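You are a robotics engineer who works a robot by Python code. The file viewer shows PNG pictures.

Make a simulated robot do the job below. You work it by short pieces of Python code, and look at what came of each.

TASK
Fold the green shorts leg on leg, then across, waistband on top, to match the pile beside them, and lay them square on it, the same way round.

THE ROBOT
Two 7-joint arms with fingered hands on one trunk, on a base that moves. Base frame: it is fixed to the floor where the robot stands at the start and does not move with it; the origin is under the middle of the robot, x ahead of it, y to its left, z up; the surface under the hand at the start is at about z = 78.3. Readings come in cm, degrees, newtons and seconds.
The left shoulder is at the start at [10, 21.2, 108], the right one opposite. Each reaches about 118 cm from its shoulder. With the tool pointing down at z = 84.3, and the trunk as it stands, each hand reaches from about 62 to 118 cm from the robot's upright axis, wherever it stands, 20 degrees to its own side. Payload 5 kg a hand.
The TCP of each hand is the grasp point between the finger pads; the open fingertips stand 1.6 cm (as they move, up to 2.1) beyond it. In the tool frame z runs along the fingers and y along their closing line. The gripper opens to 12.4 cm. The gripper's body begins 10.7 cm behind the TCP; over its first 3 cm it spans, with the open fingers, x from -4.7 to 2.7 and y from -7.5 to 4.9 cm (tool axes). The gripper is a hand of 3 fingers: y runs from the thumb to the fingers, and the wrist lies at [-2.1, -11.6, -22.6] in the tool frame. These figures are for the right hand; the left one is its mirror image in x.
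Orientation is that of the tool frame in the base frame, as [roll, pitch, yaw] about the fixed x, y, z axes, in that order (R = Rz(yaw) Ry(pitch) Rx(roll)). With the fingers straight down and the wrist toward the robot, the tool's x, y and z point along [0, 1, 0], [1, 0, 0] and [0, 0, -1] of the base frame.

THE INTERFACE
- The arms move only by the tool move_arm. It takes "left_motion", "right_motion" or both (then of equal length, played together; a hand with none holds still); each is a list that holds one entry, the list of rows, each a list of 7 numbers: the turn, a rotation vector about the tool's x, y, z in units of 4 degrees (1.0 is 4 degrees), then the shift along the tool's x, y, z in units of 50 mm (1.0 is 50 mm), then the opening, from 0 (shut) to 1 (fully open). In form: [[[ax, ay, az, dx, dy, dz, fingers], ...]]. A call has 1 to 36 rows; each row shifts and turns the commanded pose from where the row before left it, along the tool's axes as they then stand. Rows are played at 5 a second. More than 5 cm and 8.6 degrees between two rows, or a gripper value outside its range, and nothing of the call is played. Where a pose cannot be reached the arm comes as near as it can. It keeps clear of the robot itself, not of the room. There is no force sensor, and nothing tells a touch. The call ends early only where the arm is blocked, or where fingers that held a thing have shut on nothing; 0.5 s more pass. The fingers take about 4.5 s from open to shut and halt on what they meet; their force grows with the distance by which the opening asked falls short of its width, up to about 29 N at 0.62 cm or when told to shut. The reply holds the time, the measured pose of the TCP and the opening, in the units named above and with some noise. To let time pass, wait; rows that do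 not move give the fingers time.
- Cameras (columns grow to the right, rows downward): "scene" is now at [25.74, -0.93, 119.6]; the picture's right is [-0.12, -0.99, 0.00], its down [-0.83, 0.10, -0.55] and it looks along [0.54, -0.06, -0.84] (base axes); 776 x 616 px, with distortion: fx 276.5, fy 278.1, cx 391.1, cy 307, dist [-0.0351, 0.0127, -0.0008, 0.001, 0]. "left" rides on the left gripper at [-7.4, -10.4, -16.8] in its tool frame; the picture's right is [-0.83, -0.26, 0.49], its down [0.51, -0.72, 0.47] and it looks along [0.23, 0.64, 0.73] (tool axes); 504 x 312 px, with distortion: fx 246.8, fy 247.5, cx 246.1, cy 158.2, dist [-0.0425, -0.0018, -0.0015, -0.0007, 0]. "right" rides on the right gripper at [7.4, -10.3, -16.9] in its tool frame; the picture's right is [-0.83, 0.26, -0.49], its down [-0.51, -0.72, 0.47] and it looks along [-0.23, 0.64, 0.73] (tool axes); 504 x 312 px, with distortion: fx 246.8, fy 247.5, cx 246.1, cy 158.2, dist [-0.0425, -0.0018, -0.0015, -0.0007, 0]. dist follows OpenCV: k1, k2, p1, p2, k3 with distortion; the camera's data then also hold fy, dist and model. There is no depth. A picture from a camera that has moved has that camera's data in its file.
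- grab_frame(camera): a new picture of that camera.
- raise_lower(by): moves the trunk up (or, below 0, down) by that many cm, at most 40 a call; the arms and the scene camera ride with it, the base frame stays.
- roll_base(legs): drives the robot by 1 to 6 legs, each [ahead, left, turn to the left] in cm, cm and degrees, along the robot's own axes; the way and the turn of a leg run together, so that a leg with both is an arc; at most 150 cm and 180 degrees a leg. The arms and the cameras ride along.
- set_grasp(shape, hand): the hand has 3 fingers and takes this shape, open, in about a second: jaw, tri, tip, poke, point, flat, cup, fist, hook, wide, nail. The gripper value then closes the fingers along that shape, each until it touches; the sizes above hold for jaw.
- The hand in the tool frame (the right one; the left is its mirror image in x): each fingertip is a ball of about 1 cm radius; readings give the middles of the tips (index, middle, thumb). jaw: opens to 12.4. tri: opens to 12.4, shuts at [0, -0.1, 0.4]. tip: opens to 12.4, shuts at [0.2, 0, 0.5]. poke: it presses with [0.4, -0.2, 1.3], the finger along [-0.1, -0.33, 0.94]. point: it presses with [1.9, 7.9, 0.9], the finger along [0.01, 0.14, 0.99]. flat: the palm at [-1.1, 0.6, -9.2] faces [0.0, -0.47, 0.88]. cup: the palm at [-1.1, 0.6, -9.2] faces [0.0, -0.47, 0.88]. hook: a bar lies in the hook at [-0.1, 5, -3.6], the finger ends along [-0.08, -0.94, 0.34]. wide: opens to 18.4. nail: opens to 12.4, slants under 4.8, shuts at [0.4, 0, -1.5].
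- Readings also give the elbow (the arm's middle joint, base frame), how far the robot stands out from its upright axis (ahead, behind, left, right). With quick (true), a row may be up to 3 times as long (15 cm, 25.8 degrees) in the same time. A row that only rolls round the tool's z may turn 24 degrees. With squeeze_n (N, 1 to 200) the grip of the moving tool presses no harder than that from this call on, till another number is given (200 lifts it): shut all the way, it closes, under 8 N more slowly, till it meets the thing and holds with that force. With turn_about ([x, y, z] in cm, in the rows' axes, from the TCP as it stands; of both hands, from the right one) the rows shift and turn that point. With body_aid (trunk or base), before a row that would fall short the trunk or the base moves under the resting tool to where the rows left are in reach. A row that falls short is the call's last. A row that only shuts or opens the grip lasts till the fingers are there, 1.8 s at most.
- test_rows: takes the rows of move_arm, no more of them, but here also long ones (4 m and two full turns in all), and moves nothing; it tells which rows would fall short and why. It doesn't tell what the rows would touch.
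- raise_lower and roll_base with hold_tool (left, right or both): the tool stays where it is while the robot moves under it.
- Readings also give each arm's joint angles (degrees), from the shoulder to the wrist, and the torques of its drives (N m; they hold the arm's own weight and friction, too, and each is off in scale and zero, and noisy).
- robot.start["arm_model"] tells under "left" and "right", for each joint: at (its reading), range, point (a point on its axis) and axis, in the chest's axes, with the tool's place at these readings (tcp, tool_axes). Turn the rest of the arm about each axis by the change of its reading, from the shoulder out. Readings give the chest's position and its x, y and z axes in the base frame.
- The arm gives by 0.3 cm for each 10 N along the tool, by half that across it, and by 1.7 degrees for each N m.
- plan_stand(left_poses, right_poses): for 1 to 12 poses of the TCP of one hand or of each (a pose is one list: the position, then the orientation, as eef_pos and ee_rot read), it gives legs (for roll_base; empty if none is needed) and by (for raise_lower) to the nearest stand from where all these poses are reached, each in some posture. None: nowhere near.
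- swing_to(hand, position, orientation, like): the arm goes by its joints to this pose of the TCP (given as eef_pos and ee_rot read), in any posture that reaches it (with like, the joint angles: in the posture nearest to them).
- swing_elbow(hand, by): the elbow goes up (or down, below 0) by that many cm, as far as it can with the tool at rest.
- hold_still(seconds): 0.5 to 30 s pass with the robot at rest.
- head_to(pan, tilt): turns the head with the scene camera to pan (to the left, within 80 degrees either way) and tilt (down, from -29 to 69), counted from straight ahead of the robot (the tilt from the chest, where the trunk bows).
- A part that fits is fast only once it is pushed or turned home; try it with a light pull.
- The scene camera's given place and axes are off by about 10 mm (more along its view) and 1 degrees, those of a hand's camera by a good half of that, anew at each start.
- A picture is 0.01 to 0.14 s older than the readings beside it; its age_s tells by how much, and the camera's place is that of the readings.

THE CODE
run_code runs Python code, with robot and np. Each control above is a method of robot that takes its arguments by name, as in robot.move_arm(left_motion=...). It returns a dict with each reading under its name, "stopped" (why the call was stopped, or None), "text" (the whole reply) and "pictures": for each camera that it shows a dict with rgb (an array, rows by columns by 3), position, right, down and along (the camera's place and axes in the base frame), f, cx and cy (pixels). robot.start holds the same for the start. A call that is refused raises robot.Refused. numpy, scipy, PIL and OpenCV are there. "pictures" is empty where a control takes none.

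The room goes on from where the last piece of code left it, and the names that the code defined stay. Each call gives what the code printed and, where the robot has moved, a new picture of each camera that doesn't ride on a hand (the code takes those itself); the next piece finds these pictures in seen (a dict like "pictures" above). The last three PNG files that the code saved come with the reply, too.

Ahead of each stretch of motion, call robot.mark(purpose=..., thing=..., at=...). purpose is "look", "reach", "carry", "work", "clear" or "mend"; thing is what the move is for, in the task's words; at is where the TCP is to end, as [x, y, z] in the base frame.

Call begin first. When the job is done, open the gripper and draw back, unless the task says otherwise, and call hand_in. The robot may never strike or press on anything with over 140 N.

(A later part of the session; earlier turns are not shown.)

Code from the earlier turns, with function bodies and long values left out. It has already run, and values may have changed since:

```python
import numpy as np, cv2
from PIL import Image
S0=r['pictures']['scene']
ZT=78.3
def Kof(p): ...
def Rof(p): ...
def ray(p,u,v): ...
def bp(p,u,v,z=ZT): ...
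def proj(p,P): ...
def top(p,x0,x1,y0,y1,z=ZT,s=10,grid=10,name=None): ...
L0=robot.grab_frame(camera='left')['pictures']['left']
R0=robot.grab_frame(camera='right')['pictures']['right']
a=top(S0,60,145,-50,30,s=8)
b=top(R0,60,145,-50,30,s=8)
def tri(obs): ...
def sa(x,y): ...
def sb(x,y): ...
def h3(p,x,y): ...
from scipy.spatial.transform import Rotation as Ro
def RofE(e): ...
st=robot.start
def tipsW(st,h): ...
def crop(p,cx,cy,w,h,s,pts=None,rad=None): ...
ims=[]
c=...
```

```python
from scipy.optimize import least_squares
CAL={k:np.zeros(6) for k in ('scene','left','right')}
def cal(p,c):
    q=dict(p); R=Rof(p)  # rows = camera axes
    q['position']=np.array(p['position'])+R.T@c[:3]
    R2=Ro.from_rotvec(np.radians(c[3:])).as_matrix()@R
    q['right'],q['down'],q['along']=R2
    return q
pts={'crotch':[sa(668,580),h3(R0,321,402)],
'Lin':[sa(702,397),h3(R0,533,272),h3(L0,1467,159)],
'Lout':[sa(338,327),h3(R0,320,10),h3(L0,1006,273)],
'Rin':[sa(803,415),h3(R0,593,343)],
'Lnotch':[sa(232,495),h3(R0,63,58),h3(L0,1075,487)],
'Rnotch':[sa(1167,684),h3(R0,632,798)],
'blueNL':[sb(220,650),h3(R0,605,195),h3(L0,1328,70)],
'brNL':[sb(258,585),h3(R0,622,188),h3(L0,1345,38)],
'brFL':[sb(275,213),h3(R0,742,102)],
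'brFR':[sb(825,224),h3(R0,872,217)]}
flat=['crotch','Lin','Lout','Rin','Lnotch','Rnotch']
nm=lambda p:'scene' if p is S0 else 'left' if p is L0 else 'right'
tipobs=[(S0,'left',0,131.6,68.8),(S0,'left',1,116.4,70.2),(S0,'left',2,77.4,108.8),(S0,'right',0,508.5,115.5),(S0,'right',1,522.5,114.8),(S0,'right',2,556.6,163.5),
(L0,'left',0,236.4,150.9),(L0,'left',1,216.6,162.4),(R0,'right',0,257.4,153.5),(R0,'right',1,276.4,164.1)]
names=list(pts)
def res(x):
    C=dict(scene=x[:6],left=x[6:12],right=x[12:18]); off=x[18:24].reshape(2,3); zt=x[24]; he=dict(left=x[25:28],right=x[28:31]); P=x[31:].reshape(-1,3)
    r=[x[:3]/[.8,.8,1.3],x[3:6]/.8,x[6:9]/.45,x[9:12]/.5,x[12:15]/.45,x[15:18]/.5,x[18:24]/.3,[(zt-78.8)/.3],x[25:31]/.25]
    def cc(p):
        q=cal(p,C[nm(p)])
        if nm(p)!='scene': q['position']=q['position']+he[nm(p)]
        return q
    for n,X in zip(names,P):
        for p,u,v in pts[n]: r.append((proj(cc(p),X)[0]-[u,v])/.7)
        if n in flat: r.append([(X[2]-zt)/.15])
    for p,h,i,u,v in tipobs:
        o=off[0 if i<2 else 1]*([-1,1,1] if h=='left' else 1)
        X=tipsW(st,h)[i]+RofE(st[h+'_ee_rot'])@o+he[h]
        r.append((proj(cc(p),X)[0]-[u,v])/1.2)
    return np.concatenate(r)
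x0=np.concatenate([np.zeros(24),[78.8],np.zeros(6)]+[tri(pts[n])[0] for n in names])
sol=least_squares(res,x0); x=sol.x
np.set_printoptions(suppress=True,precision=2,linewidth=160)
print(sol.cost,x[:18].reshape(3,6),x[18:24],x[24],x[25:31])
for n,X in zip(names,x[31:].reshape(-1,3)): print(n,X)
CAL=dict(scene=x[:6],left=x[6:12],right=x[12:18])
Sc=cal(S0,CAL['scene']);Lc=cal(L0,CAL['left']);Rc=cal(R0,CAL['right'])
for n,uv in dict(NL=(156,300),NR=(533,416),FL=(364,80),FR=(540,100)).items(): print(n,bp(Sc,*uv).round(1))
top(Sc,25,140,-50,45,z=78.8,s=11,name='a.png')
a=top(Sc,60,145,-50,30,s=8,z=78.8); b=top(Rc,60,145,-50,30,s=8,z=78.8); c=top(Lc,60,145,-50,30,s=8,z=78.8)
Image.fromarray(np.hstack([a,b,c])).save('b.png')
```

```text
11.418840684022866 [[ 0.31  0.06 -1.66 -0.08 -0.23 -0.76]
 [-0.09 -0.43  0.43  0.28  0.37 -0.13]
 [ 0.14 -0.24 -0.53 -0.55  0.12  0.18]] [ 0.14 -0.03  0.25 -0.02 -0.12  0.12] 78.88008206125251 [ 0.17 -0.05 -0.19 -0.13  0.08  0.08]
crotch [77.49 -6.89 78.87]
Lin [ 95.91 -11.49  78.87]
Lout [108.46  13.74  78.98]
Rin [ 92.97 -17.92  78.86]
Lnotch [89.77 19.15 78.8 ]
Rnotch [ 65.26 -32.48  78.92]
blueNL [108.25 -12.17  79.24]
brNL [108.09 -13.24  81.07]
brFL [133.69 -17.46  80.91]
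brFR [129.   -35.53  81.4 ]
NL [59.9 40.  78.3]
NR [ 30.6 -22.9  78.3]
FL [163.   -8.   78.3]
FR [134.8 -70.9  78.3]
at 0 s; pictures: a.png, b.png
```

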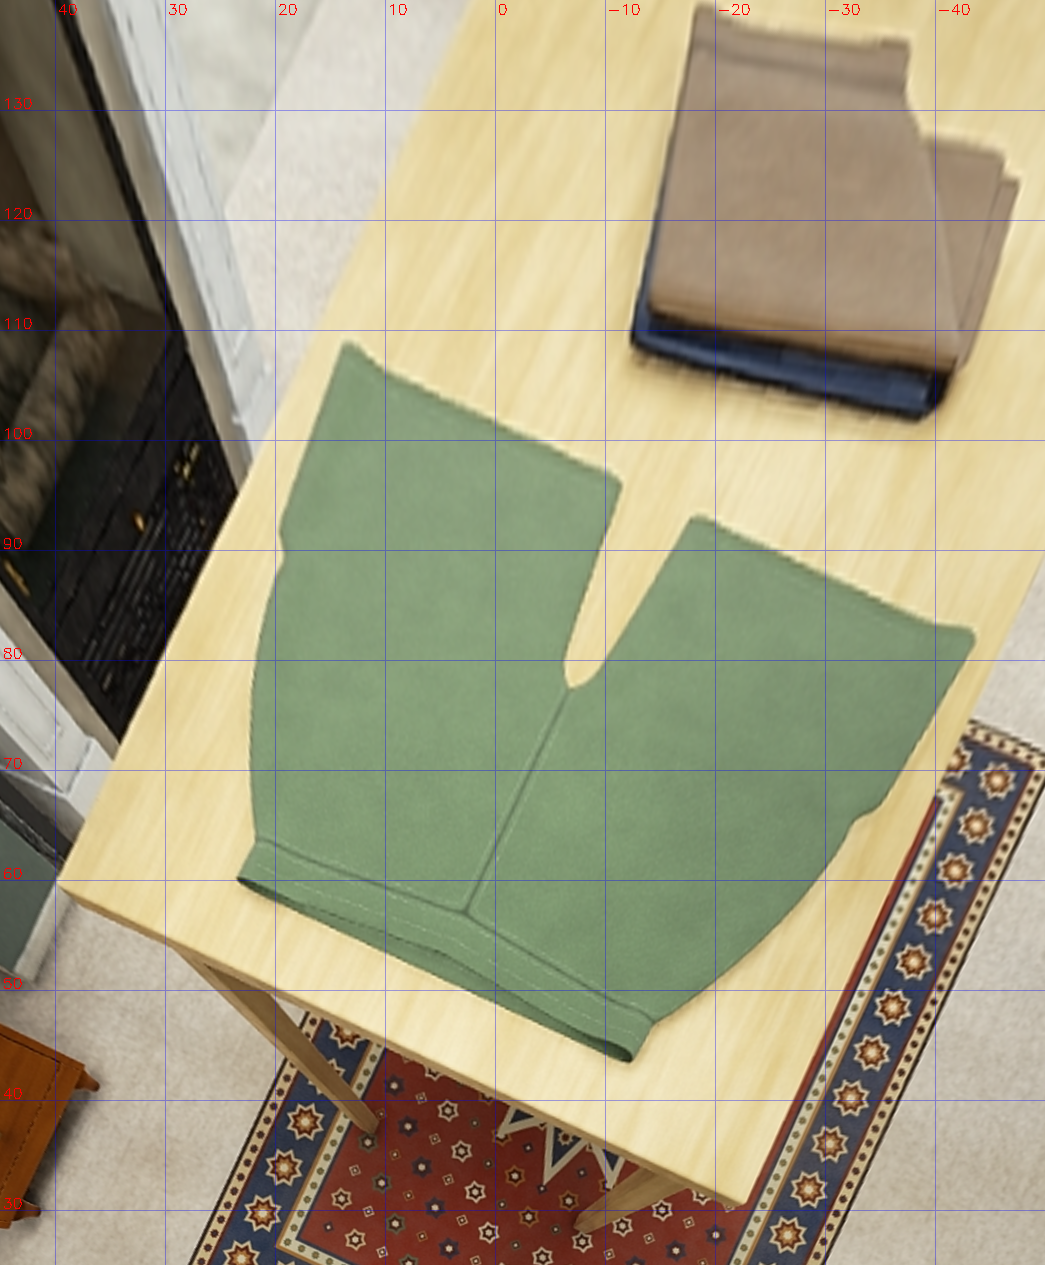

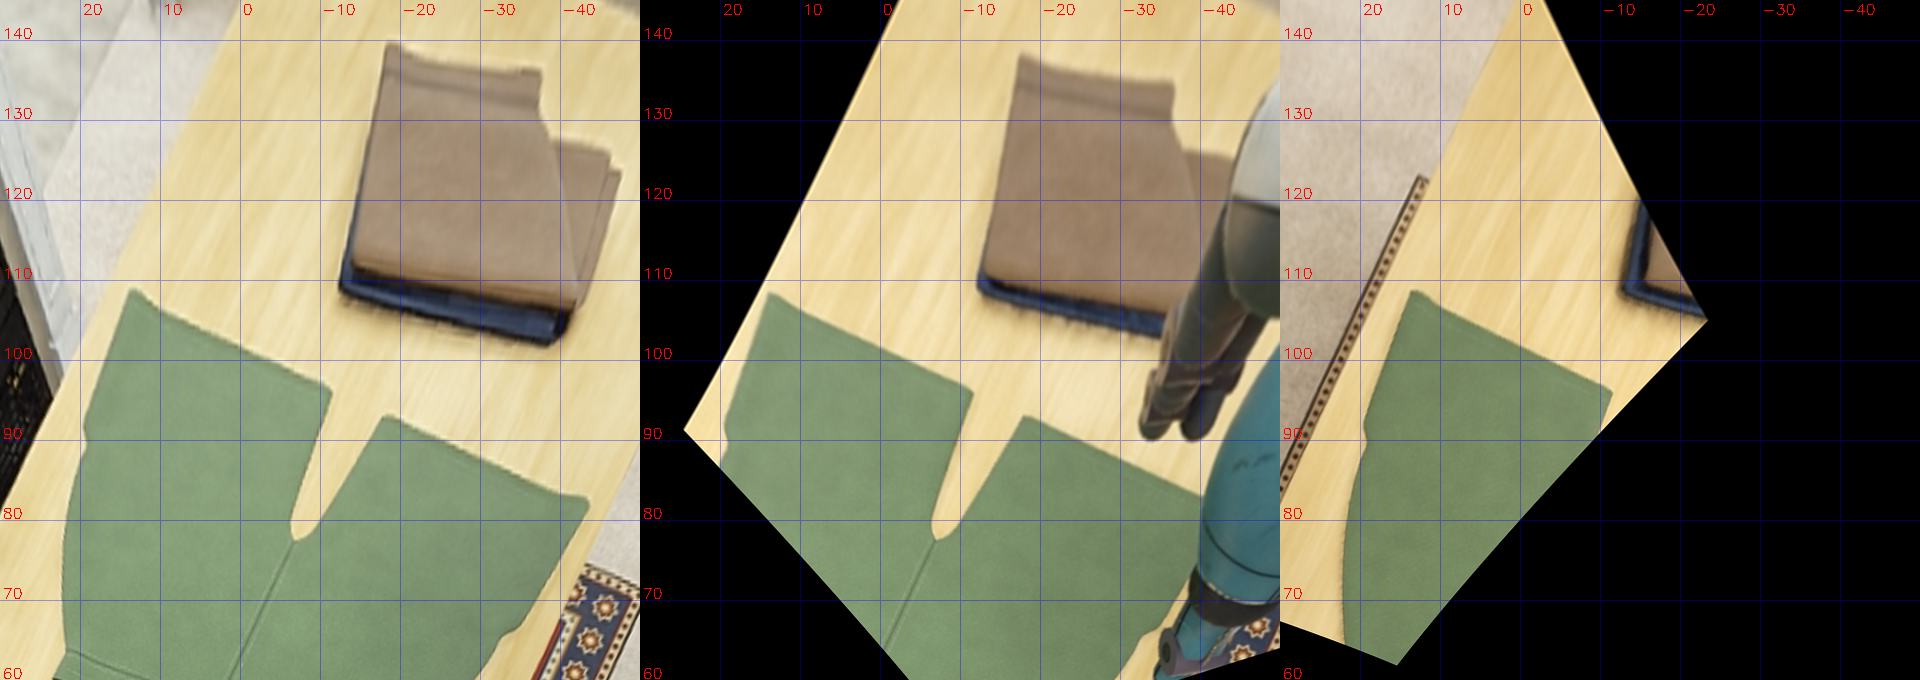

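```python
AM=robot.start['arm_model']
def fk(h,q):
    m=AM[h]; R=np.eye(3); t=np.zeros(3); P=[]
    for i in range(7):
        a=np.array(m['axis'][i]);a=a/np.linalg.norm(a);p=np.array(m['point'][i])
        P.append(R@p+t)
        Ri=Ro.from_rotvec(a*np.radians(q[i]-m['at'][i])).as_matrix()
        t=R@(p-Ri@p)+t; R=R@Ri
    return R@np.array(m['tcp'])+t, R@np.array(m['tool_axes']).T, np.array(P)
def chest(s): return np.array(s['chest position']),np.array(s['chest axes']).T
cp,cR=chest(st)
for h in ('left','right'):
    p,R,P=fk(h,st[h+'_joint angles']); print(cp+cR@p, Ro.from_matrix(cR@R).as_euler('xyz',degrees=True), cp+cR@P[3], cp+cR@P[5])
def Rz(d): return Ro.from_euler('z',d,degrees=True).as_matrix()
RD=np.array([[0,1,0],[1,0,0],[0,0,-1.]]).T
def Rtool(yaw,tilt=0,roll=0):
    # yaw: heading of thumb->fingers; tilt>0: fingertips point along that heading (wrist lowered)
    return Rz(yaw)@Ro.from_euler('y',-tilt,degrees=True).as_matrix()@Ro.from_euler('x',roll,degrees=True).as_matrix()@RD
def eul(R): return Ro.from_matrix(R).as_euler('xyz',degrees=True)
# shorts frame
WL,WR,HL,HR=np.array([60,23.5]),np.array([43.5,-12.4]),np.array([108.7,13.6]),np.array([82.3,-43.6])
O=(WL+WR)/2; e=(HL+HR)/2-O; TH=np.degrees(np.arctan2(e[1],e[0])); print(O,TH,np.linalg.norm(e))
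def T(u,v,z=0): return np.append(O,0)+Rz(TH)@np.array([u,v,z])
def Ti(P): return Rz(-TH)@(np.array([P[0],P[1],0])-np.append(O,0))
for n,P in dict(WL=WL,WR=WR,HL=HL,HR=HR,crotch=(77.5,-6.9),NL=(59.9,40),NR=(30.6,-22.9),FR=(134.8,-70.9),pNL=(108.1,-13.2),pFL=(133.7,-17.5),pNR=(103.7,-39.9),robot=(0,0),leg=(35.6,-20.1)).items(): print(n,Ti(P)[:2])
def pose6(p,R): return [float(a) for a in list(p)+list(eul(R))]
Lp=[pose6(T(3,18,80),Rtool(TH+90)),pose6(T(3,0,97),Rtool(TH+90,20)),pose6(T(3,-18,81),Rtool(TH+90,40))]
Rp=[pose6(T(44,29,80),Rtool(TH+90)),pose6(T(44,0,107),Rtool(TH+90,20)),pose6(T(44,-29,81),Rtool(TH+90,40))]
r=robot.plan_stand(left_poses=Lp,right_poses=Rp); print(r)
```

```text
[ 75.64  32.73 106.97] [179.51  -0.1   89.77] [44.29 51.37 93.26] [ 63.86  34.88 129.42]
[ 64.15 -27.06 101.57] [179.95  -0.2   89.57] [ 35.29 -60.83  98.34] [ 52.54 -29.18 124.09]
[51.75  5.55] -25.160114725886945 48.335959698758444
WL [-0.16 19.75]
WR [  0.16 -19.75]
HL [48.12 31.5 ]
HR [ 48.55 -31.5 ]
crotch [28.6  -0.32]
NL [-7.27 34.65]
NR [ -7.05 -34.74]
FR [107.67 -33.89]
pNL [58.98  6.99]
pFL [83.97 13.98]
pNR [ 66.34 -19.05]
robot [-44.48 -27.02]
leg [ -3.71 -30.08]
{'stopped': None, 'text': 'legs: [[7.5, 0.0, 0.0], [0.0, 0.0, 15.0]]\nby: 10.0', 'legs': [[7.5, 0.0, 0.0], [0.0, 0.0, 15.0]], 'by': 10.0, 'pictures': {}}
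at 0 s; pictures: scene
```

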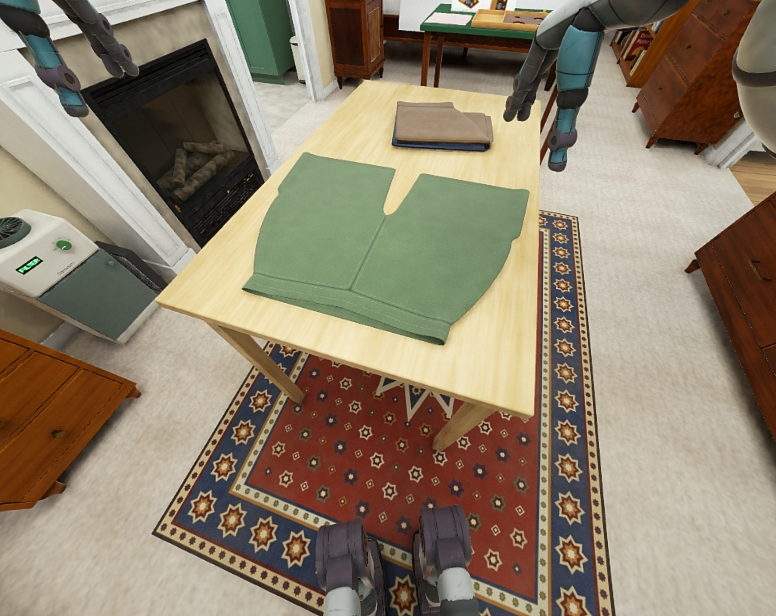

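```python
import time
AX={h:np.array(AM[h]['axis'])/np.linalg.norm(AM[h]['axis'],axis=1)[:,None] for h in AM}
def rod(a,t):
    K=np.array([[0,-a[2],a[1]],[a[2],0,-a[0]],[-a[1],a[0],0]]);return np.eye(3)+np.sin(t)*K+(1-np.cos(t))*K@K
def fkj(h,q):
    m=AM[h];R=np.eye(3);t=np.zeros(3);P=[];A=[]
    for i in range(7):
        p=np.array(m['point'][i]);P.append(R@p+t);A.append(R@AX[h][i])
        Ri=rod(AX[h][i],np.radians(q[i]-m['at'][i]));t=R@(p-Ri@p)+t;R=R@Ri
    p=R@np.array(m['tcp'])+t;P=np.array(P);A=np.array(A)
    return p,R@np.array(m['tool_axes']).T,P,np.vstack([np.cross(A,p-P).T,A.T*30])
def logR(R):
    w=np.array([R[2,1]-R[1,2],R[0,2]-R[2,0],R[1,0]-R[0,1]])/2;s=np.linalg.norm(w);return w*(np.arctan2(s,(np.trace(R)-1)/2)/s if s>1e-9 else 1)
def ik(h,q,p,R,it=14):
    q=np.array(q,float);rg=np.array(AM[h]['range']);mid=rg.mean(1);hw=(rg[:,1]-rg[:,0])/2
    for k in range(it):
        pp,RR,P,J=fkj(h,q);e=np.concatenate([p-pp,30*logR(R@RR.T)])
        Ji=J.T@np.linalg.inv(J@J.T+2*np.eye(6))
        g=-((q-mid)/hw)**7*0.15*(k<it-4)
        dq=np.degrees(Ji@e+(np.eye(7)-Ji@J)@g);dq*=min(1,15/max(1e-6,abs(dq).max()))
        q=np.clip(q+dq,rg[:,0],rg[:,1])
    pp,RR,P,J=fkj(h,q)
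    return q,np.linalg.norm(np.concatenate([p-pp,30*logR(R@RR.T)])),P
from scipy.spatial.transform import Slerp
def interp(way,dp=8,da=15):
    out=[way[0]]
    for (p0,R0_),(p1,R1_) in zip(way[:-1],way[1:]):
        w=logR(R0_.T@R1_);n=int(max(1,np.ceil(np.linalg.norm(p1-p0)/dp),np.ceil(np.degrees(np.linalg.norm(w))/da)))
        for k in range(1,n+1): out.append((p0+(p1-p0)*k/n,R0_@Ro.from_rotvec(w*k/n).as_matrix()))
    return out
def job():
    F=TH+90
    L=[('g1',T(3,18,80),Rtool(F)),('m1',T(3,0,97),Rtool(F,20)),('r1',T(3,-18,81),Rtool(F,40)),('u',T(3,-22,92),Rtool(F-20,20)),('g2',T(2,-16,80),Rtool(TH)),('m2',T(24,-16,102),Rtool(TH,-15)),('r2',T(47,-16,82),Rtool(TH,-40)),('u',T(45,-18,92),Rtool(TH,-20)),('g3',T(26,-25,80),Rtool(TH)),('l3',T(48,-25,106),Rtool(TH)),('m3',T(88,-10,104),Rtool(TH+15)),('r3',T(67,-15,83),Rtool(TH+15))]
    R=[('g1',T(44,29,80),Rtool(F)),('m1',T(44,0,107),Rtool(F,20)),('r1',T(44,-29,81),Rtool(F,40)),('u',T(40,-30,92),Rtool(F+20,20)),('g2',T(2,-3,80),Rtool(TH+180)),('m2',T(24,-3,102),Rtool(TH+180,15)),('r2',T(47,-3,82),Rtool(TH+180,40)),('u',T(50,-3,92),Rtool(TH+180,20)),('g3',T(26,-4,80),Rtool(TH+180)),('l3',T(48,-4,106),Rtool(TH+180)),('m3',T(83,10,104),Rtool(TH+195)),('r3',T(62,4,83),Rtool(TH+195))]
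    return dict(left=L,right=R)
def evalstand(u,v,hd,rz,J=None,verbose=False):
    J=J or job();B=T(u,v);RB=Rz(TH+hd);f=1-rz/29.5
    c=B+RB@np.array([8.44*f,0,109.18+rz]);C=RB@Ro.from_euler('y',36.5*f,degrees=True).as_matrix()
    out={}
    for h in J:
        q=np.array(AM[h]['at']);p,R,_,_=fkj(h,q);prev=(p,R);rg=np.array(AM[h]['range']);s=''
        for n,P,Rt in J[h]:
            cur=(C.T@(P-c),C.T@Rt);em=0
            for pp,RR in interp([prev,cur])[1:]:
                q,e,PP=ik(h,q,pp,RR,10);em=max(em,e)
            prev=cur;mg=np.minimum(q-rg[:,0],rg[:,1]-q)
            if verbose: print(h,n,q.round(0),'err %.1f'%em,'elbow',(RB.T@(c+C@PP[3]-B)).round(0))
            s+=' %s:%s'%(n,('%d'%mg.min()) if em<.7 else 'X%d'%(mg.argmin()+1))
        out[h]=s
    return out
t=time.time()
for rz in (0,12):
  for u,v,hd in ((25,-80,90),(40,-80,90),(40,-72,90),(50,-75,90),(25,-78,75)):
    o=evalstand(u,v,hd,rz);print(rz,u,v,hd);print('  L',o['left']);print('  R',o['right'])
print(time.time()-t)
evalstand(40,-77,90,10,verbose=True)
```

```text
0 25 -80 90
  L  g1:38 m1:23 r1:X4 u:X4 g2:32 m2:21 r2:20 u:33 g3:18 l3:37 m3:X2 r3:X2
  R  g1:20 m1:26 r1:X4 u:X4 g2:X7 m2:X7 r2:X7 u:X7 g3:X7 l3:X7 m3:X6 r3:X7
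0 40 -80 90
  L  g1:41 m1:27 r1:3 u:5 g2:26 m2:5 r2:X2 u:X2 g3:17 l3:0 m3:X2 r3:X2
  R  g1:28 m1:29 r1:X4 u:X4 g2:X7 m2:X7 r2:X7 u:X7 g3:X7 l3:X7 m3:X6 r3:X7
0 40 -72 90
  L  g1:37 m1:16 r1:X4 u:X4 g2:29 m2:8 r2:X2 u:X2 g3:5 l3:0 m3:X2 r3:X2
  R  g1:38 m1:18 r1:X4 u:X1 g2:X7 m2:X7 r2:X7 u:X7 g3:X7 l3:X7 m3:X6 r3:X7
0 50 -75 90
  L  g1:42 m1:27 r1:6 u:10 g2:41 m2:15 r2:X2 u:7 g3:13 l3:12 m3:X2 r3:X2
  R  g1:30 m1:25 r1:X2 u:X4 g2:X7 m2:X7 r2:X7 u:X7 g3:X7 l3:X7 m3:X6 r3:X7
0 25 -78 75
  L  g1:36 m1:13 r1:X4 u:X4 g2:X4 m2:2 r2:X2 u:X2 g3:X7 l3:X2 m3:X2 r3:X2
  R  g1:9 m1:29 r1:X4 u:X4 g2:X7 m2:X7 r2:X7 u:X7 g3:X7 l3:X7 m3:X6 r3:X7
12 25 -80 90
  L  g1:50 m1:28 r1:11 u:2 g2:41 m2:30 r2:19 u:33 g3:27 l3:36 m3:X2 r3:X2
  R  g1:0 m1:24 r1:X4 u:X4 g2:X7 m2:X7 r2:X7 u:X7 g3:X7 l3:X7 m3:X7 r3:X7
12 40 -80 90
  L  g1:55 m1:32 r1:16 u:11 g2:23 m2:3 r2:X1 u:X2 g3:12 l3:X2 m3:X2 r3:X2
  R  g1:X4 m1:24 r1:X3 u:X4 g2:X2 m2:X3 r2:12 u:0 g3:X3 l3:X3 m3:X3 r3:X3
12 40 -72 90
  L  g1:52 m1:20 r1:9 u:2 g2:31 m2:6 r2:X1 u:X2 g3:14 l3:X2 m3:X2 r3:X2
  R  g1:37 m1:19 r1:X3 u:X4 g2:X2 m2:3 r2:11 u:X3 g3:X3 l3:X3 m3:X3 r3:X3
12 50 -75 90
  L  g1:55 m1:31 r1:18 u:15 g2:44 m2:29 r2:2 u:6 g3:21 l3:3 m3:X7 r3:2
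  R  g1:20 m1:26 r1:X3 u:X4 g2:X2 m2:X3 r2:15 u:0 g3:X3 l3:X3 m3:X3 r3:X3
12 25 -78 75
  L  g1:49 m1:17 r1:4 u:X4 g2:28 m2:0 r2:X2 u:X2 g3:X7 l3:X2 m3:X2 r3:X2
  R  g1:X4 m1:X1 r1:X1 u:X1 g2:X1 m2:X1 r2:X1 u:X1 g3:X1 l3:X1 m3:X1 r3:X1
3.4271042346954346
left g1 [ 79.  39. -46.  70.  46. -63.  20.] err 0.0 elbow [41. 49. 98.]
left m1 [ 64.  66. -35. 117.  39. -61.  45.] err 0.0 elbow [ 23.  64. 104.]
left r1 [ 10.  83. -27. 133. -38. -50. 110.] err 0.0 elbow [  9.  68. 110.]
left u [ 21. 118. -30. 137. -25. -19. 125.] err 0.0 elbow [ 12.  64. 139.]
left g2 [-34. 118.  26. 100. -32.  46.  85.] err 0.0 elbow [ 29.  63. 128.]
left m2 [-16. 141.  35. 114. -40.  47. 127.] err 0.0 elbow [ 35.  49. 146.]
left r2 [-64. 147.  74. 102. -92.  77. 172.] err 19.0 elbow [ 49.  44. 119.]
left u [-55. 147.  76. 111. -81.  62. 170.] err 12.0 elbow [ 49.  44. 125.]
left g3 [-50. 123.  48. 124. -71.  30. 136.] err 0.0 elbow [ 36.  60. 124.]
left l3 [-25. 147.  58. 122. -47.  31. 155.] err 2.2 elbow [ 40.  45. 144.]
left m3 [-23. 147.  46. 101. -35.   5. 172.] err 55.3 elbow [ 40.  45. 145.]
left r3 [-37. 147.  37. 111.  -6. -10. 128.] err 50.9 elbow [ 45.  45. 136.]
right g1 [ 104.    8.  -89.   36. -118.   50. -142.] err 0.0 elbow [ 55. -24. 110.]
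right m1 [ 127.   39.  -97.  118. -138.   78.  -93.] err 0.0 elbow [ 46. -49. 126.]
right r1 [ 124.   -8. -147.  144. -161.  115.   -9.] err 11.1 elbow [ 54. -13. 124.]
right u [ 150.   17. -142.  144. -164.   79.  -40.] err 12.9 elbow [ 47. -33. 143.]
right g2 [ 128.  -23. -147.   55. -164.  -33.  -76.] err 9.0 elbow [ 50.  -1. 126.]
right m2 [ 150.    8. -144.   87. -150.  -36. -100.] err 0.0 elbow [ 48. -26. 144.]
right r2 [ 120.   38. -135.   82. -152.  -53. -131.] err 0.0 elbow [ 47. -49. 120.]
right u [ 142.   34. -147.   91. -163.  -45. -112.] err 0.7 elbow [ 45. -47. 135.]
right g3 [ 137.   -0. -147.   84. -159.  -26.  -98.] err 4.5 elbow [ 53. -19. 134.]
right l3 [ 164.   20. -147.   94. -164.  -48.  -91.] err 14.3 elbow [ 39. -36. 151.]
right m3 [ 135.   27. -147.   28. -164. -103. -118.] err 23.0 elbow [ 49. -41. 131.]
right r3 [ 137.   24. -147.   69. -164.  -63. -117.] err 22.4 elbow [ 50. -39. 133.]
at 0 s; pictures: none, as the robot has not moved
```

```python
def curpose(s,h): return np.array(s[h+'_eef_pos'],float),RofE(s[h+'_ee_rot'])
def torows(start,way):
    p,R=start;rows=[]
    for P,Rt,g in way:
        rows.append([float(a) for a in list(np.degrees(logR2(R.T@Rt))/4)+list(R.T@(P-p)/5)+[g]]);p,R=P,Rt
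    return rows
def logR2(R): return Ro.from_matrix(R).as_rotvec()
def vtest(u,v,hd,J,hands=('left','right'),dz=0):
    B=T(u,v);RB=Rz(TH+hd)
    for h in hands:
        way=[(RB.T@(P-B)-[0,0,dz],RB.T@Rt,.5) for n,P,Rt in J[h]]
        rows=torows(curpose(st,h),way)
        try:
            r=robot.test_rows(**{h+'_motion':[rows]});print(h,[n for n,_,_ in J[h]],'\n',r['text'])
        except robot.Refused as e: print(h,'refused',e)
J=job()
vtest(35,-82,90,{h:J[h][:7] for h in J})
```

```text
left ['g1', 'm1', 'r1', 'u', 'g2', 'm2', 'r2'] 
 every row is in reach
left fingertips at the last pose, as now bent (base frame): [[65.1, -17.2, 77.2], [67.6, -17.1, 77.1], [66.0, -6.4, 86.5]]
right ['g1', 'm1', 'r1', 'u', 'g2', 'm2', 'r2'] 
 right hand would fall short: row 3, 4, 5 (row 3: joint 4, 5 at its end (1 is at the shoulder); short by 17.0 cm and 9.0 degrees; another posture of the arm reaches the last pose; with body_aid the robot looks for a place from which the rows are in reach)
right fingertips at the last pose, as now bent (base frame): [[78.1, -6.3, 86.3], [80.6, -6.2, 86.2], [79.0, -17.4, 77.2]]
at 0 s; pictures: scene
```

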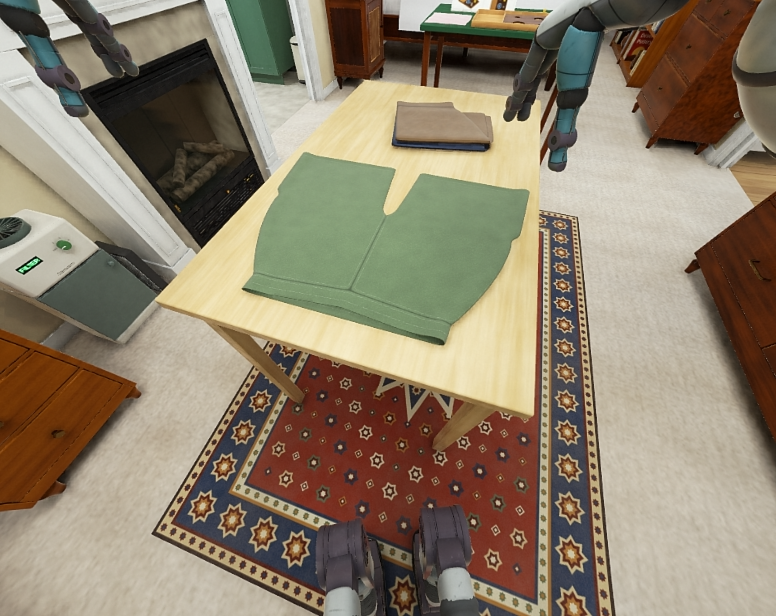

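```python
My=np.diag([1,-1,1.]);Mx=np.diag([-1,1,1.])
def vtest(u,v,hd,J,hands=('left','right'),dz=0,mirror=True):
    B=T(u,v);RB=Rz(TH+hd)
    for h in hands:
        way=[(RB.T@(P-B)-[0,0,dz],RB.T@Rt,.3) for n,P,Rt in J[h]];hh=h
        if h=='right' and mirror: way=[(My@P,My@Rt@Mx,g) for P,Rt,g in way];hh='left'
        rows=torows(curpose(st,hh),way)
        try:
            r=robot.test_rows(**{hh+'_motion':[rows]});print('  ',h,r['text'].split('\n')[0][:230])
        except robot.Refused as e: print(h,'refused',e)
print([n for n,_,_ in J['left']])
for u,v,hd in ((25,-85,90),(35,-85,90),(45,-85,90),(45,-80,90),(55,-80,90)):
    print(u,v,hd); vtest(u,v,hd,{h:J[h][:8] for h in J}); vtest(u,v,hd,{h:J[h][7:] for h in J})
```

```text
['g1', 'm1', 'r1', 'u', 'g2', 'm2', 'r2', 'u', 'g3', 'l3', 'm3', 'r3']
25 -85 90
   left left hand would fall short: row 7, 8 (row 7: the arm would meet the other arm; short by 5.9 cm and 5.0 degrees; another posture of the arm reaches the last pose; with body_aid the robot looks for a place from which the rows are in
   right left hand would fall short: row 1, 3, 4, 5 (row 1: the arm is stretched; short by 0.3 cm and 0.0 degrees; another posture of the arm reaches the last pose; with body_aid the robot looks for a place from which the rows are in reach
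   left left hand would fall short: row 4, 5 (row 4: the arm would meet the other arm; short by 29.6 cm and 10.0 degrees; the last pose is in reach with the trunk moved by -10.0 cm; with body_aid the robot looks for a place from which the
   right left hand would fall short: row 4, 5 (row 4: joint 6 at its end (1 is at the shoulder); short by 14.7 cm and 6.0 degrees; another posture of the arm reaches the last pose; with body_aid the robot looks for a place from which the r
35 -85 90
   left every row is in reach
   right left hand would fall short: row 1, 3, 4, 5 (row 1: the arm is stretched; short by 0.9 cm and 0.0 degrees; another posture of the arm reaches the last pose; with body_aid the robot looks for a place from which the rows are in reach
   left left hand would fall short: row 4, 5 (row 4: joint 2 at its end (1 is at the shoulder); short by 2.7 cm and 1.0 degrees; the last pose is in reach with the trunk moved by 5.0 cm; with body_aid the robot looks for a place from whic
   right left hand would fall short: row 4, 5 (row 4: joint 6 at its end (1 is at the shoulder); short by 9.9 cm and 4.0 degrees; another posture of the arm reaches the last pose; with body_aid the robot looks for a place from which the ro
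45 -85 90
   left every row is in reach
   right left hand would fall short: row 1, 3, 4, 5, 6 (row 1: the arm is stretched; short by 3.0 cm and 0.0 degrees; another posture of the arm reaches the last pose; with body_aid the robot looks for a place from which the rows are in re
   left every row is in reach
   right left hand would fall short: row 4, 5 (row 4: joint 4, 6 at its end (1 is at the shoulder); short by 5.5 cm and 2.0 degrees; another posture of the arm reaches the last pose; with body_aid the robot looks for a place from which the
45 -80 90
   left every row is in reach
   right left hand would fall short: row 3, 4, 5, 6 (row 3: joint 4 at its end (1 is at the shoulder); short by 13.1 cm and 7.0 degrees; another posture of the arm reaches the last pose; with body_aid the robot looks for a place from which
   left left hand would fall short: row 4, 5 (row 4: the arm would meet the other arm; short by 8.9 cm and 3.0 degrees; another posture of the arm reaches the last pose; with body_aid the robot looks for a place from which the rows are in
   right every row is in reach
55 -80 90
   left every row is in reach
   right left hand would fall short: row 1, 5, 6 (row 1: the arm is stretched; short by 0.3 cm and 0.0 degrees; another posture of the arm reaches the last pose; with body_aid the robot looks for a place from which the rows are in reach)
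   left every row is in reach
   right every row is in reach
at 0 s; pictures: scene
```

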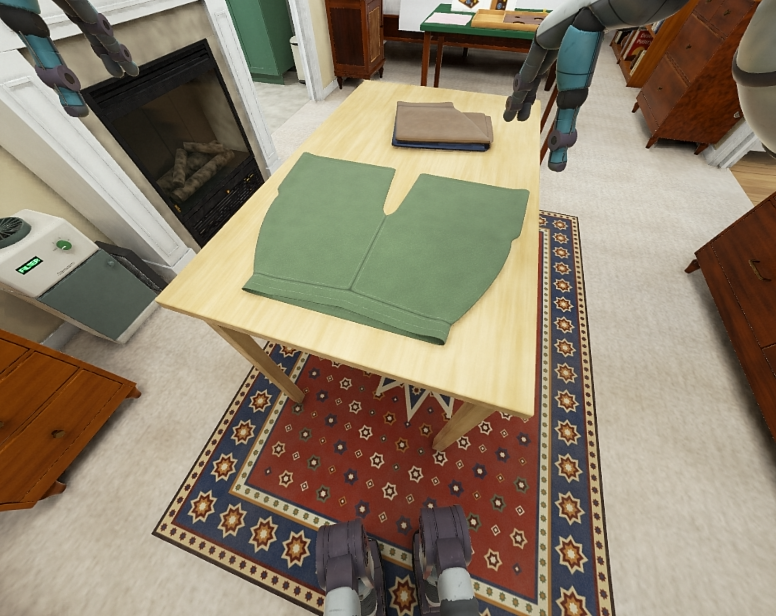

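```python
def brod(a,t):
    a=np.broadcast_to(a,t.shape+(3,));K=np.zeros(t.shape+(3,3))
    K[...,0,1]=-a[...,2];K[...,0,2]=a[...,1];K[...,1,0]=a[...,2];K[...,1,2]=-a[...,0];K[...,2,0]=-a[...,1];K[...,2,1]=a[...,0]
    return np.eye(3)+np.sin(t)[...,None,None]*K+(1-np.cos(t))[...,None,None]*(K@K)
def ang(a,u,v):
    u=u-(u@a)[...,None]*a;v=v-(v@a)[...,None]*a
    return np.arctan2(np.cross(u,v)@a,(u*v).sum(-1))
def three(R,a1,a2,a3,sg):
    v=R@a3;c=np.cross(a1,a2);c/=np.linalg.norm(c);al=v@a1
    z=al[...,None]*a1+sg*np.sqrt(np.clip(1-al**2,1e-9,1))[...,None]*c
    t2=ang(a2,np.broadcast_to(a3,z.shape),z);t1=ang(a1,z,v)
    R3=np.swapaxes(brod(a1,t1)@brod(a2,t2),-1,-2)@R
    t3=ang(a3,np.broadcast_to(a2,z.shape),R3@a2)
    return np.stack([t1,t2,t3],-1)
m=AM['left'];A=AX['left'];PT=np.array(m['point']);AT=np.array(m['at']);RG=np.array(m['range']);SH=PT[1];WRI=PT[5];TA=np.array(m['tool_axes']).T
WT=TA.T@(WRI-np.array(m['tcp']))
q4s=np.radians(np.linspace(2,150,300)-AT[3]);Ws=brod(A[3],q4s)@(WRI-PT[3])+PT[3]-SH;Ds=np.linalg.norm(Ws,axis=1);i0=Ds.argmax();print('wrist dist',Ds.max(),np.degrees(q4s[i0])+AT[3],np.interp(np.radians(144-AT[3]),q4s,Ds))
PH=np.radians(np.arange(-30,151,5.))   # 0 = elbow down, 90 = out
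def allik(p,R,flip):
    # left arm, chest frame; p (N,3), R (N,3,3) -> q (N,M,7), elbow
    w=p+R@WT-SH;d=np.linalg.norm(w,axis=1);t4=np.interp(d,Ds[i0:][::-1],q4s[i0:][::-1])
    w0=brod(A[3],t4)@(WRI-PT[3])+PT[3]-SH;e0=PT[3]-SH
    def fr(x,y):
        x=x/np.linalg.norm(x,axis=-1,keepdims=True);y=y-(y*x).sum(-1,keepdims=True)*x;y=y/np.linalg.norm(y,axis=-1,keepdims=True);return np.stack([x,y,np.cross(x,y)],-1)
    F0=fr(w0,np.broadcast_to(e0,w0.shape));F1=fr(w,np.broadcast_to(np.array([-.3,0,-1.]),w.shape))
    Rs=F1[:,None]@brod(np.array([1.,0,0]),PH)[None]@np.swapaxes(F0,1,2)[:,None]
    s0=np.sign(np.cross(A[0],A[1])@A[2]);s1=np.sign(np.cross(A[4],A[5])@A[6])
    qa=three(Rs,A[0],A[1],A[2],s0)
    R4=Rs@brod(A[3],t4)[:,None];Rw=np.swapaxes(R4,-1,-2)@(R@TA.T)[:,None]
    qb=three(Rw,A[4],A[5],A[6],s1*flip)
    q=np.degrees(np.concatenate([qa,np.broadcast_to(t4[:,None,None],qa.shape[:2]+(1,)),qb],-1))+AT
    mid=RG.mean(1);q=(q-mid+180)%360-180+mid
    mg=np.minimum(q-RG[:,0],RG[:,1]-q);mg[...,3]=np.minimum(mg[...,3]*1.5,(Ds.max()-d)[:,None]*5)
    return q,Rs@e0+SH,mg,w+SH
p,R,P=fk('left',AT);q,el,mg,w=allik(p[None],R[None],1);k=abs(q[0]-AT).sum(1).argmin();print(np.degrees(PH[k]),q[0,k],el[0,k],P[3])
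def chestguess(rz):
    f=1-rz/29.5;return np.array([8.44*f,0,109.18+rz]),Ro.from_euler('y',36.5*f,degrees=True).as_matrix()
def dense(way):
    o=interp([(P,R) for P,R in way],6,10);return np.array([a for a,b in o]),np.array([b for a,b in o])
def score(h,D,B,hd,rz,flip=1,verbose=False,ch=None):
    c,C=ch or chestguess(rz);RB=Rz(hd);p=(D[0]-B)@RB;R=RB.T@D[1]
    if h=='right': p=p@My;R=My@R@Mx
    q,el,mg,w=allik((p-c)@C,C.T@R,flip);m_=mg.min(-1);elw=el@C.T+c
    m_=np.minimum(m_,(elw[...,2]-86)*3);m_=np.minimum(m_,np.maximum(el[...,1]-22,el[...,0]-25)*4)
    m_=np.minimum(m_,((np.linalg.norm(w[:,:2],axis=1)-24)*3)[:,None])
    V=m_[0]
    for i in range(1,len(p)):
        ok=abs(q[i][:,None]-q[i-1][None]).max(-1)<40
        V=np.minimum(m_[i],np.where(ok,V[None],-99).max(1))
    if verbose:
        for i in range(len(p)): k=m_[i].argmax();print(p[i].round(0),q[i,k].round(0),elw[i,k].round(0),m_[i,k].round(0))
    return V.max()
F=TH+90
def f1(u,d,hdg,tl):
    s=1 if hdg==90 else -1
    return dense([(T(u,d*np.cos(a),80+d*.9*np.sin(a)),Rtool(TH+hdg,s*tl*a/np.pi)) for a in np.linspace(0,np.pi,5)])
def f2(v,hdg,tl):
    s=1 if abs(hdg)>90 else -1
    return dense([(T(24-22*np.cos(a),v,80+21*np.sin(a)),Rtool(TH+hdg,s*tl*a/np.pi)) for a in np.linspace(0,np.pi,5)])
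def f3(v,hdg):
    PH_=15.6;pn=lambda a,b,z:T(59,7,z)+Rz(TH+PH_)@np.array([a,b,0])
    return dense([(T(27,v,80),Rtool(TH+hdg)),(T(46,v,104),Rtool(TH+hdg)),(pn(22,v,105),Rtool(TH+hdg+PH_)),(pn(3,v,83),Rtool(TH+hdg+PH_))])
for nme,(u,v,hd) in dict(now=(-44.5,-27,25),a=(-45,-5,0),b=(-35,-45,35),c=(-20,-60,45),d=(0,-72,60),e=(25,-78,75),f=(45,-80,90),g=(20,-75,60),h=(35,-75,60)).items():
  for rz in (0,10,20):
    B=T(u,v);s=''
    for lab,h,D in (('f1 Lw90','left',f1(3,18,90,35)),('Lw-90','left',f1(3,18,-90,35)),('Rh90','right',f1(45,29,90,35)),('| f2 L0','left',f2(-3,0,35)),('R0','right',f2(-16,0,35)),('R180','right',f2(-3,180,35)),('| f3 L0','left',f3(-4,0)),('R0','right',f3(-25,0)),('R180','right',f3(-4,180))):
        s+=' %s %d/%d'%(lab,score(h,D,B,TH+hd,rz,1),score(h,D,B,TH+hd,rz,-1))
    print(nme,rz,s)
```

```text
wrist dist 92.27516313657344 8.929765886287626 35.42805054811793
0.0 [  97.6    39.57  -16.05  108.67   48.45 -116.02   26.67] [38.73 50.87  8.38] [38.31 51.35  8.51]
now 0  f1 Lw90 -40/-26 Lw-90 20/2 Rh90 -12/-12 | f2 L0 -7/-7 R0 -9/-9 R180 -61/-61 | f3 L0 -99/-99 R0 -77/-77 R180 -100/-100
now 10  f1 Lw90 -29/-13 Lw-90 34/10 Rh90 -30/-30 | f2 L0 -24/-24 R0 0/0 R180 -85/-85 | f3 L0 -99/-99 R0 -83/-83 R180 -116/-116
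now 20  f1 Lw90 -16/-3 Lw-90 34/18 Rh90 -54/-54 | f2 L0 -46/-46 R0 12/12 R180 -112/-112 | f3 L0 -99/-99 R0 -94/-94 R180 -138/-138
a 0  f1 Lw90 -22/-22 Lw-90 10/-39 Rh90 -4/-4 | f2 L0 -8/-8 R0 -9/-9 R180 -76/-76 | f3 L0 -71/-71 R0 -99/-99 R180 -109/-109
a 10  f1 Lw90 -11/-11 Lw-90 15/-6 Rh90 -21/-21 | f2 L0 1/1 R0 -4/-4 R180 -99/-99 | f3 L0 -77/-77 R0 -99/-99 R180 -125/-125
a 20  f1 Lw90 -4/-4 Lw-90 23/3 Rh90 -44/-44 | f2 L0 -10/-10 R0 -4/-4 R180 -126/-126 | f3 L0 -89/-89 R0 -99/-99 R180 -145/-145
b 0  f1 Lw90 -46/-25 Lw-90 18/13 Rh90 -21/-21 | f2 L0 2/-6 R0 -2/-2 R180 -45/-45 | f3 L0 -99/-99 R0 -45/-45 R180 -99/-99
b 10  f1 Lw90 -31/-11 Lw-90 24/19 Rh90 -39/-39 | f2 L0 -9/-31 R0 12/14 R180 -68/-68 | f3 L0 -99/-99 R0 -50/-50 R180 -105/-105
b 20  f1 Lw90 -12/0 Lw-90 34/27 Rh90 -63/-63 | f2 L0 -32/-32 R0 16/19 R180 -96/-96 | f3 L0 -99/-99 R0 -62/-62 R180 -126/-126
c 0  f1 Lw90 -36/-22 Lw-90 3/3 Rh90 -21/-21 | f2 L0 12/-6 R0 1/1 R180 -16/-16 | f3 L0 -85/-85 R0 0/0 R180 -99/-99
c 10  f1 Lw90 -23/-11 Lw-90 12/12 Rh90 -39/-39 | f2 L0 15/-7 R0 6/15 R180 -41/-41 | f3 L0 -91/-91 R0 -5/-5 R180 -99/-99
c 20  f1 Lw90 -4/-2 Lw-90 26/26 Rh90 -63/-63 | f2 L0 -7/-7 R0 9/17 R180 -70/-70 | f3 L0 -99/-99 R0 -17/-17 R180 -102/-102
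d 0  f1 Lw90 -9/-9 Lw-90 2/2 Rh90 -11/-65 | f2 L0 30/2 R0 -1/-1 R180 18/23 | f3 L0 -61/-61 R0 4/5 R180 -99/-99
d 10  f1 Lw90 -9/-10 Lw-90 11/11 Rh90 -29/-32 | f2 L0 29/8 R0 2/7 R180 0/0 | f3 L0 -66/-66 R0 6/18 R180 -99/-99
d 20  f1 Lw90 3/-5 Lw-90 -4/-4 Rh90 -53/-53 | f2 L0 13/8 R0 7/8 R180 -30/-30 | f3 L0 -76/-76 R0 10/20 R180 -99/-99
e 0  f1 Lw90 -9/-51 Lw-90 -5/-4 Rh90 -9/-75 | f2 L0 28/11 R0 -5/-5 R180 14/14 | f3 L0 -20/-20 R0 -27/-14 R180 -39/-39
e 10  f1 Lw90 -1/-33 Lw-90 -19/-19 Rh90 -13/-99 | f2 L0 38/14 R0 -5/-5 R180 12/12 | f3 L0 -24/-24 R0 -7/14 R180 -45/-45
e 20  f1 Lw90 12/-12 Lw-90 -43/-43 Rh90 -38/-99 | f2 L0 34/18 R0 -7/-7 R180 6/6 | f3 L0 -34/-34 R0 -2/18 R180 -56/-56
f 0  f1 Lw90 10/0 Lw-90 -99/-45 Rh90 -9/-9 | f2 L0 26/22 R0 -23/-23 R180 8/8 | f3 L0 -2/-2 R0 -25/-15 R180 10/10
f 10  f1 Lw90 23/-1 Lw-90 -99/-64 Rh90 -5/-6 | f2 L0 38/24 R0 -25/-25 R180 2/2 | f3 L0 -4/-4 R0 -18/9 R180 6/6
f 20  f1 Lw90 17/2 Lw-90 -99/-87 Rh90 -29/-29 | f2 L0 32/30 R0 -30/-30 R180 -12/-12 | f3 L0 -13/-13 R0 -14/12 R180 -4/-4
g 0  f1 Lw90 -9/-25 Lw-90 -2/-2 Rh90 -11/-65 | f2 L0 22/5 R0 -14/-14 R180 2/2 | f3 L0 3/2 R0 -15/-15 R180 -63/-63
g 10  f1 Lw90 -9/-31 Lw-90 7/7 Rh90 -28/-35 | f2 L0 35/6 R0 -13/-13 R180 0/0 | f3 L0 -1/-1 R0 -2/11 R180 -69/-69
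g 20  f1 Lw90 0/-35 Lw-90 -7/-7 Rh90 -51/-51 | f2 L0 43/12 R0 -13/-13 R180 -3/-3 | f3 L0 -12/-12 R0 2/12 R180 -81/-81
h 0  f1 Lw90 -9/-9 Lw-90 -14/-14 Rh90 -14/-99 | f2 L0 13/4 R0 -39/-39 R180 -17/-17 | f3 L0 38/0 R0 -29/-19 R180 -33/-33
h 10  f1 Lw90 -3/-3 Lw-90 -4/-4 Rh90 -30/-99 | f2 L0 26/8 R0 -40/-40 R180 -20/-20 | f3 L0 45/5 R0 -6/-1 R180 -39/-39
h 20  f1 Lw90 8/0 Lw-90 -99/-12 Rh90 -52/-99 | f2 L0 38/14 R0 -41/-41 R180 -26/-26 | f3 L0 36/15 R0 -1/0 R180 -50/-50
at 0 s; pictures: none, as the robot has not moved
```

```python
PH=np.radians(np.arange(-70,131,10.))
def clear(u,v):
    du=max(-7.2-u,0,u-107.7);dv=max(-34.7-v,0,v-34.7);return np.hypot(du,dv)
t=time.time()
DD={'1Lw90':('left',f1(3,18,90,30)),'1Lw-90':('left',f1(3,18,-90,30)),'1Rh90':('right',f1(45,29,90,30)),
'2L':('left',f2(-3,0,30)),'2Ln':('left',f2(-16,0,30)),'2R0':('right',f2(-16,0,30)),'2R180':('right',f2(-3,180,30)),'2R180n':('right',f2(-16,180,30)),
'3L':('left',f3(-4,0)),'3Ln':('left',f3(-25,0)),'3R0':('right',f3(-25,0)),'3R180':('right',f3(-4,180)),'3R180n':('right',f3(-25,180))}
RES=[]
stands=[(-35,-10),(-35,-25),(-33,-40),(-28,-52),(-18,-62),(-5,-65),(-5,-75),(10,-65),(10,-75),(25,-65),(25,-75),(25,-83),(40,-65),(40,-75),(40,-83),(55,-65),(55,-75)]
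for u,v in stands:
    h0=np.degrees(np.arctan2(-5-v,30-u));h0=round(h0/5)*5
    for hd in (h0-20,h0,h0+20):
        for rz in (-8,2,12):
            RES.append(((u,v,hd,rz),{k:score(h,D,T(u,v),TH+hd,rz,1) for k,(h,D) in DD.items()}))
print(time.time()-t)
ph={'1':lambda r:min(max(r['1Lw90'],r['1Lw-90']),r['1Rh90']),
'2':lambda r:max(min(r['2L'],max(r['2R0'],r['2R180n'])),min(r['2Ln'],r['2R180'])),
'3':lambda r:max(min(r['3L'],max(r['3R0'],r['3R180n'])),min(r['3Ln'],r['3R180']))}
for ks in ('1','2','3','12','23','123'):
    print('phases',ks)
    for s,r in sorted(RES,key=lambda a:-min(ph[k](a[1]) for k in ks))[:5]: print('  ',s,{k:int(v) for k,v in r.items() if k[0] in ks})
```

```text
5.578621864318848
phases 1
   (-35, -25, 35, 12) {'1Lw90': -31, '1Lw-90': 23, '1Rh90': 26}
   (-33, -40, 50, 2) {'1Lw90': -41, '1Lw-90': 21, '1Rh90': 28}
   (-18, -62, 70, 2) {'1Lw90': -27, '1Lw-90': 19, '1Rh90': 18}
   (-28, -52, 60, 2) {'1Lw90': -36, '1Lw-90': 25, '1Rh90': 16}
   (-35, -10, 25, 12) {'1Lw90': -32, '1Lw-90': 15, '1Rh90': 31}
phases 2
   (55, -65, 115, 12) {'2L': 29, '2Ln': 35, '2R0': -7, '2R180': 33, '2R180n': 7}
   (10, -65, 70, 12) {'2L': 33, '2Ln': 5, '2R0': -21, '2R180': 30, '2R180n': 30}
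   (40, -75, 100, 12) {'2L': 26, '2Ln': 32, '2R0': -24, '2R180': 29, '2R180n': 34}
   (25, -75, 85, 12) {'2L': 28, '2Ln': 33, '2R0': -7, '2R180': 27, '2R180n': 31}
   (55, -75, 110, 2) {'2L': 29, '2Ln': 29, '2R0': -28, '2R180': 27, '2R180n': 22}
phases 3
   (55, -75, 90, 12) {'3L': 25, '3Ln': 20, '3R0': -24, '3R180': 26, '3R180n': 29}
   (40, -75, 80, 12) {'3L': 20, '3Ln': 14, '3R0': -18, '3R180': 4, '3R180n': 23}
   (25, -65, 65, 12) {'3L': 29, '3Ln': -7, '3R0': -28, '3R180': -6, '3R180n': 18}
   (55, -75, 90, 2) {'3L': 26, '3Ln': 17, '3R0': -28, '3R180': 22, '3R180n': 12}
   (40, -75, 80, 2) {'3L': 21, '3Ln': 7, '3R0': -24, '3R180': 10, '3R180n': 16}
phases 12
   (-5, -65, 60, 2) {'1Lw90': -21, '1Lw-90': 1, '1Rh90': 2, '2L': 23, '2Ln': -2, '2R0': -15, '2R180': 19, '2R180n': 21}
   (-5, -65, 80, 12) {'1Lw90': -3, '1Lw-90': 6, '1Rh90': 4, '2L': -6, '2Ln': 1, '2R0': -22, '2R180': 21, '2R180n': 25}
   (40, -75, 80, 12) {'1Lw90': 8, '1Lw-90': -25, '1Rh90': -1, '2L': 39, '2Ln': 33, '2R0': -25, '2R180': 1, '2R180n': 10}
   (55, -75, 90, 12) {'1Lw90': 31, '1Lw-90': -55, '1Rh90': -3, '2L': 34, '2Ln': 35, '2R0': -42, '2R180': -14, '2R180n': 1}
   (-5, -65, 80, 2) {'1Lw90': -18, '1Lw-90': 13, '1Rh90': -4, '2L': 0, '2Ln': 2, '2R0': -30, '2R180': 22, '2R180n': 21}
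phases 23
   (25, -65, 65, 12) {'2L': 28, '2Ln': 1, '2R0': -22, '2R180': 9, '2R180n': 15, '3L': 29, '3Ln': -7, '3R0': -28, '3R180': -6, '3R180n': 18}
   (25, -65, 65, 2) {'2L': 19, '2Ln': 0, '2R0': -32, '2R180': 9, '2R180n': 13, '3L': 23, '3Ln': -9, '3R0': -42, '3R180': -4, '3R180n': 12}
   (40, -75, 80, 2) {'2L': 27, '2Ln': 28, '2R0': -27, '2R180': 4, '2R180n': 10, '3L': 21, '3Ln': 7, '3R0': -24, '3R180': 10, '3R180n': 16}
   (40, -75, 80, 12) {'2L': 39, '2Ln': 33, '2R0': -25, '2R180': 1, '2R180n': 10, '3L': 20, '3Ln': 14, '3R0': -18, '3R180': 4, '3R180n': 23}
   (40, -65, 80, 12) {'2L': 38, '2Ln': 11, '2R0': -29, '2R180': 9, '2R180n': 12, '3L': 27, '3Ln': -5, '3R0': -29, '3R180': 23, '3R180n': 8}
phases 123
   (40, -75, 80, 12) {'1Lw90': 8, '1Lw-90': -25, '1Rh90': -1, '2L': 39, '2Ln': 33, '2R0': -25, '2R180': 1, '2R180n': 10, '3L': 20, '3Ln': 14, '3R0': -18, '3R180': 4, '3R180n': 23}
   (55, -75, 90, 12) {'1Lw90': 31, '1Lw-90': -55, '1Rh90': -3, '2L': 34, '2Ln': 35, '2R0': -42, '2R180': -14, '2R180n': 1, '3L': 25, '3Ln': 20, '3R0': -24, '3R180': 26, '3R180n': 29}
   (10, -65, 50, 12) {'1Lw90': -9, '1Lw-90': -7, '1Rh90': -8, '2L': 20, '2Ln': -6, '2R0': -7, '2R180': 8, '2R180n': 17, '3L': 12, '3Ln': -3, '3R0': -3, '3R180': -74, '3R180n': -14}
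   (25, -65, 65, 12) {'1Lw90': -9, '1Lw-90': -2, '1Rh90': -9, '2L': 28, '2Ln': 1, '2R0': -22, '2R180': 9, '2R180n': 15, '3L': 29, '3Ln': -7, '3R0': -28, '3R180': -6, '3R180n': 18}
   (25, -65, 85, 2) {'1Lw90': -9, '1Lw-90': -1, '1Rh90': -9, '2L': 31, '2Ln': 10, '2R0': -31, '2R180': 25, '2R180n': 17, '3L': -4, '3Ln': -8, '3R0': -39, '3R180': 10, '3R180n': -1}
at 0 s; pictures: none, as the robot has not moved
```

```python
DL=f1(3,15.5,-90,45);DR=f1(44.5,27,90,38)
out=[]
for u in (-42,-38,-34):
  for v in (-33,-27,-21):
    for hd in (25,32,40,48):
      for rz in (0,6,12):
        out.append(((u,v,hd,rz),int(score('left',DL,T(u,v),TH+hd,rz,1)),int(score('right',DR,T(u,v),TH+hd,rz,1)),int(score('right',DR,T(u,v),TH+hd,rz,-1))))
for o in sorted(out,key=lambda o:-min(o[1],o[2]))[:12]: print(o)
print()
for o in sorted(out,key=lambda o:-min(o[1],o[3]))[:6]: print(o)
score('left',DL,T(-37,-27),TH+38,7,1,True);print();score('right',DR,T(-37,-27),TH+38,7,1,True)
```

```text
((-34, -33, 48, 12), 21, 27, 16)
((-34, -27, 40, 12), 21, 25, 20)
((-38, -27, 32, 6), 24, 20, 24)
((-38, -27, 40, 12), 20, 25, 25)
((-38, -21, 32, 12), 20, 25, 29)
((-34, -33, 40, 6), 22, 20, 18)
((-34, -33, 40, 12), 25, 20, 20)
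((-34, -33, 48, 6), 20, 25, 10)
((-38, -33, 40, 6), 24, 19, 19)
((-38, -33, 48, 12), 19, 20, 20)
((-38, -21, 25, 6), 19, 21, 29)
((-38, -21, 32, 6), 19, 21, 25)

((-38, -27, 32, 6), 24, 20, 24)
((-38, -27, 40, 12), 20, 25, 25)
((-38, -21, 32, 12), 20, 25, 29)
((-34, -33, 40, 12), 25, 20, 20)
((-34, -27, 40, 12), 21, 25, 20)
((-38, -33, 40, 6), 24, 19, 19)
[58.  9. 80.] [ 114.   46. -101.  108.  120.  -66.  -77.] [ 44.  53. 112.] 44.0
[56.  7. 85.] [115.  45. -95. 114. 114. -70. -66.] [ 44.  53. 113.] 45.0
[55.  5. 90.] [ 126.   42. -101.  117.  115.  -68.  -59.] [ 46.  51. 120.] 40.0
[52.  1. 92.] [119.  37. -90. 122. 106. -76. -45.] [ 49.  47. 116.] 33.0
[48. -3. 94.] [123.  29. -90. 124. 103. -77. -34.] [ 52.  41. 119.] 30.0
[45. -8. 92.] [117.  20. -86. 125.  95. -85. -23.] [ 54.  34. 115.] 28.0
[ 41. -12.  90.] [121.  10. -93. 124.  92. -83. -14.] [ 56.  26. 118.] 30.0
[ 40. -14.  85.] [117.   4. -97. 122.  85. -87. -10.] [ 56.  21. 114.] 27.0
[ 39. -16.  80.] [ 113.   -2. -102.  119.   79.  -90.   -6.] [ 56.  16. 111.] 21.0

[97.  8. 80.] [ 95.  20. -56.  55.  75. -64. -28.] [51. 35. 99.] 37.0
[96.  9. 84.] [100.  27. -67.  62.  85. -59. -25.] [ 51.  40. 103.] 49.0
[95. 11. 89.] [108.  33. -79.  68.  96. -53. -23.] [ 50.  44. 109.] 56.0
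[94. 12. 93.] [112.  37. -81.  72.  99. -52. -22.] [ 48.  47. 111.] 58.0
[93. 14. 97.] [108.  39. -70.  76.  94. -57. -21.] [ 47.  49. 110.] 58.0
[90. 18. 99.] [110.  46. -74.  82.  99. -54. -22.] [ 44.  53. 111.] 60.0
[ 87.  21. 101.] [104.  51. -63.  87.  98. -57. -22.] [ 40.  56. 109.] 58.0
[ 84.  25. 103.] [107.  58. -67.  92. 105. -53. -25.] [ 36.  60. 111.] 59.0
[ 81.  29. 104.] [ 98.  62. -54.  95. 105. -57. -26.] [ 33.  62. 109.] 58.0
[ 78.  33. 103.] [ 93.  68. -53.  98. 111. -53. -32.] [ 28.  64. 108.] 53.0
[ 75.  36. 101.] [ 71.  68. -28. 100. 109. -57. -36.] [ 24.  65. 103.] 51.0
[72. 40. 99.] [ 57.  71. -17. 101. 115. -55. -43.] [ 19.  66. 103.] 49.0
[69. 44. 97.] [ 41.  73.  -3. 101. 122. -55. -51.] [ 15.  67. 102.] 42.0
[68. 46. 93.] [ 31.  71.   4. 100. 125. -54. -58.] [ 13.  66. 100.] 39.0
[67. 47. 89.] [ 24.  68.   8.  98. 128. -54. -66.] [11. 66. 97.] 34.0
[65. 49. 84.] [ 20.  65.   9.  95. 132. -55. -74.] [ 9. 65. 95.] 28.0
[64. 50. 80.] [ 18.  63.   9.  91. 136. -56. -82.] [ 8. 64. 93.] 22.0
at 0 s; pictures: none, as the robot has not moved
```

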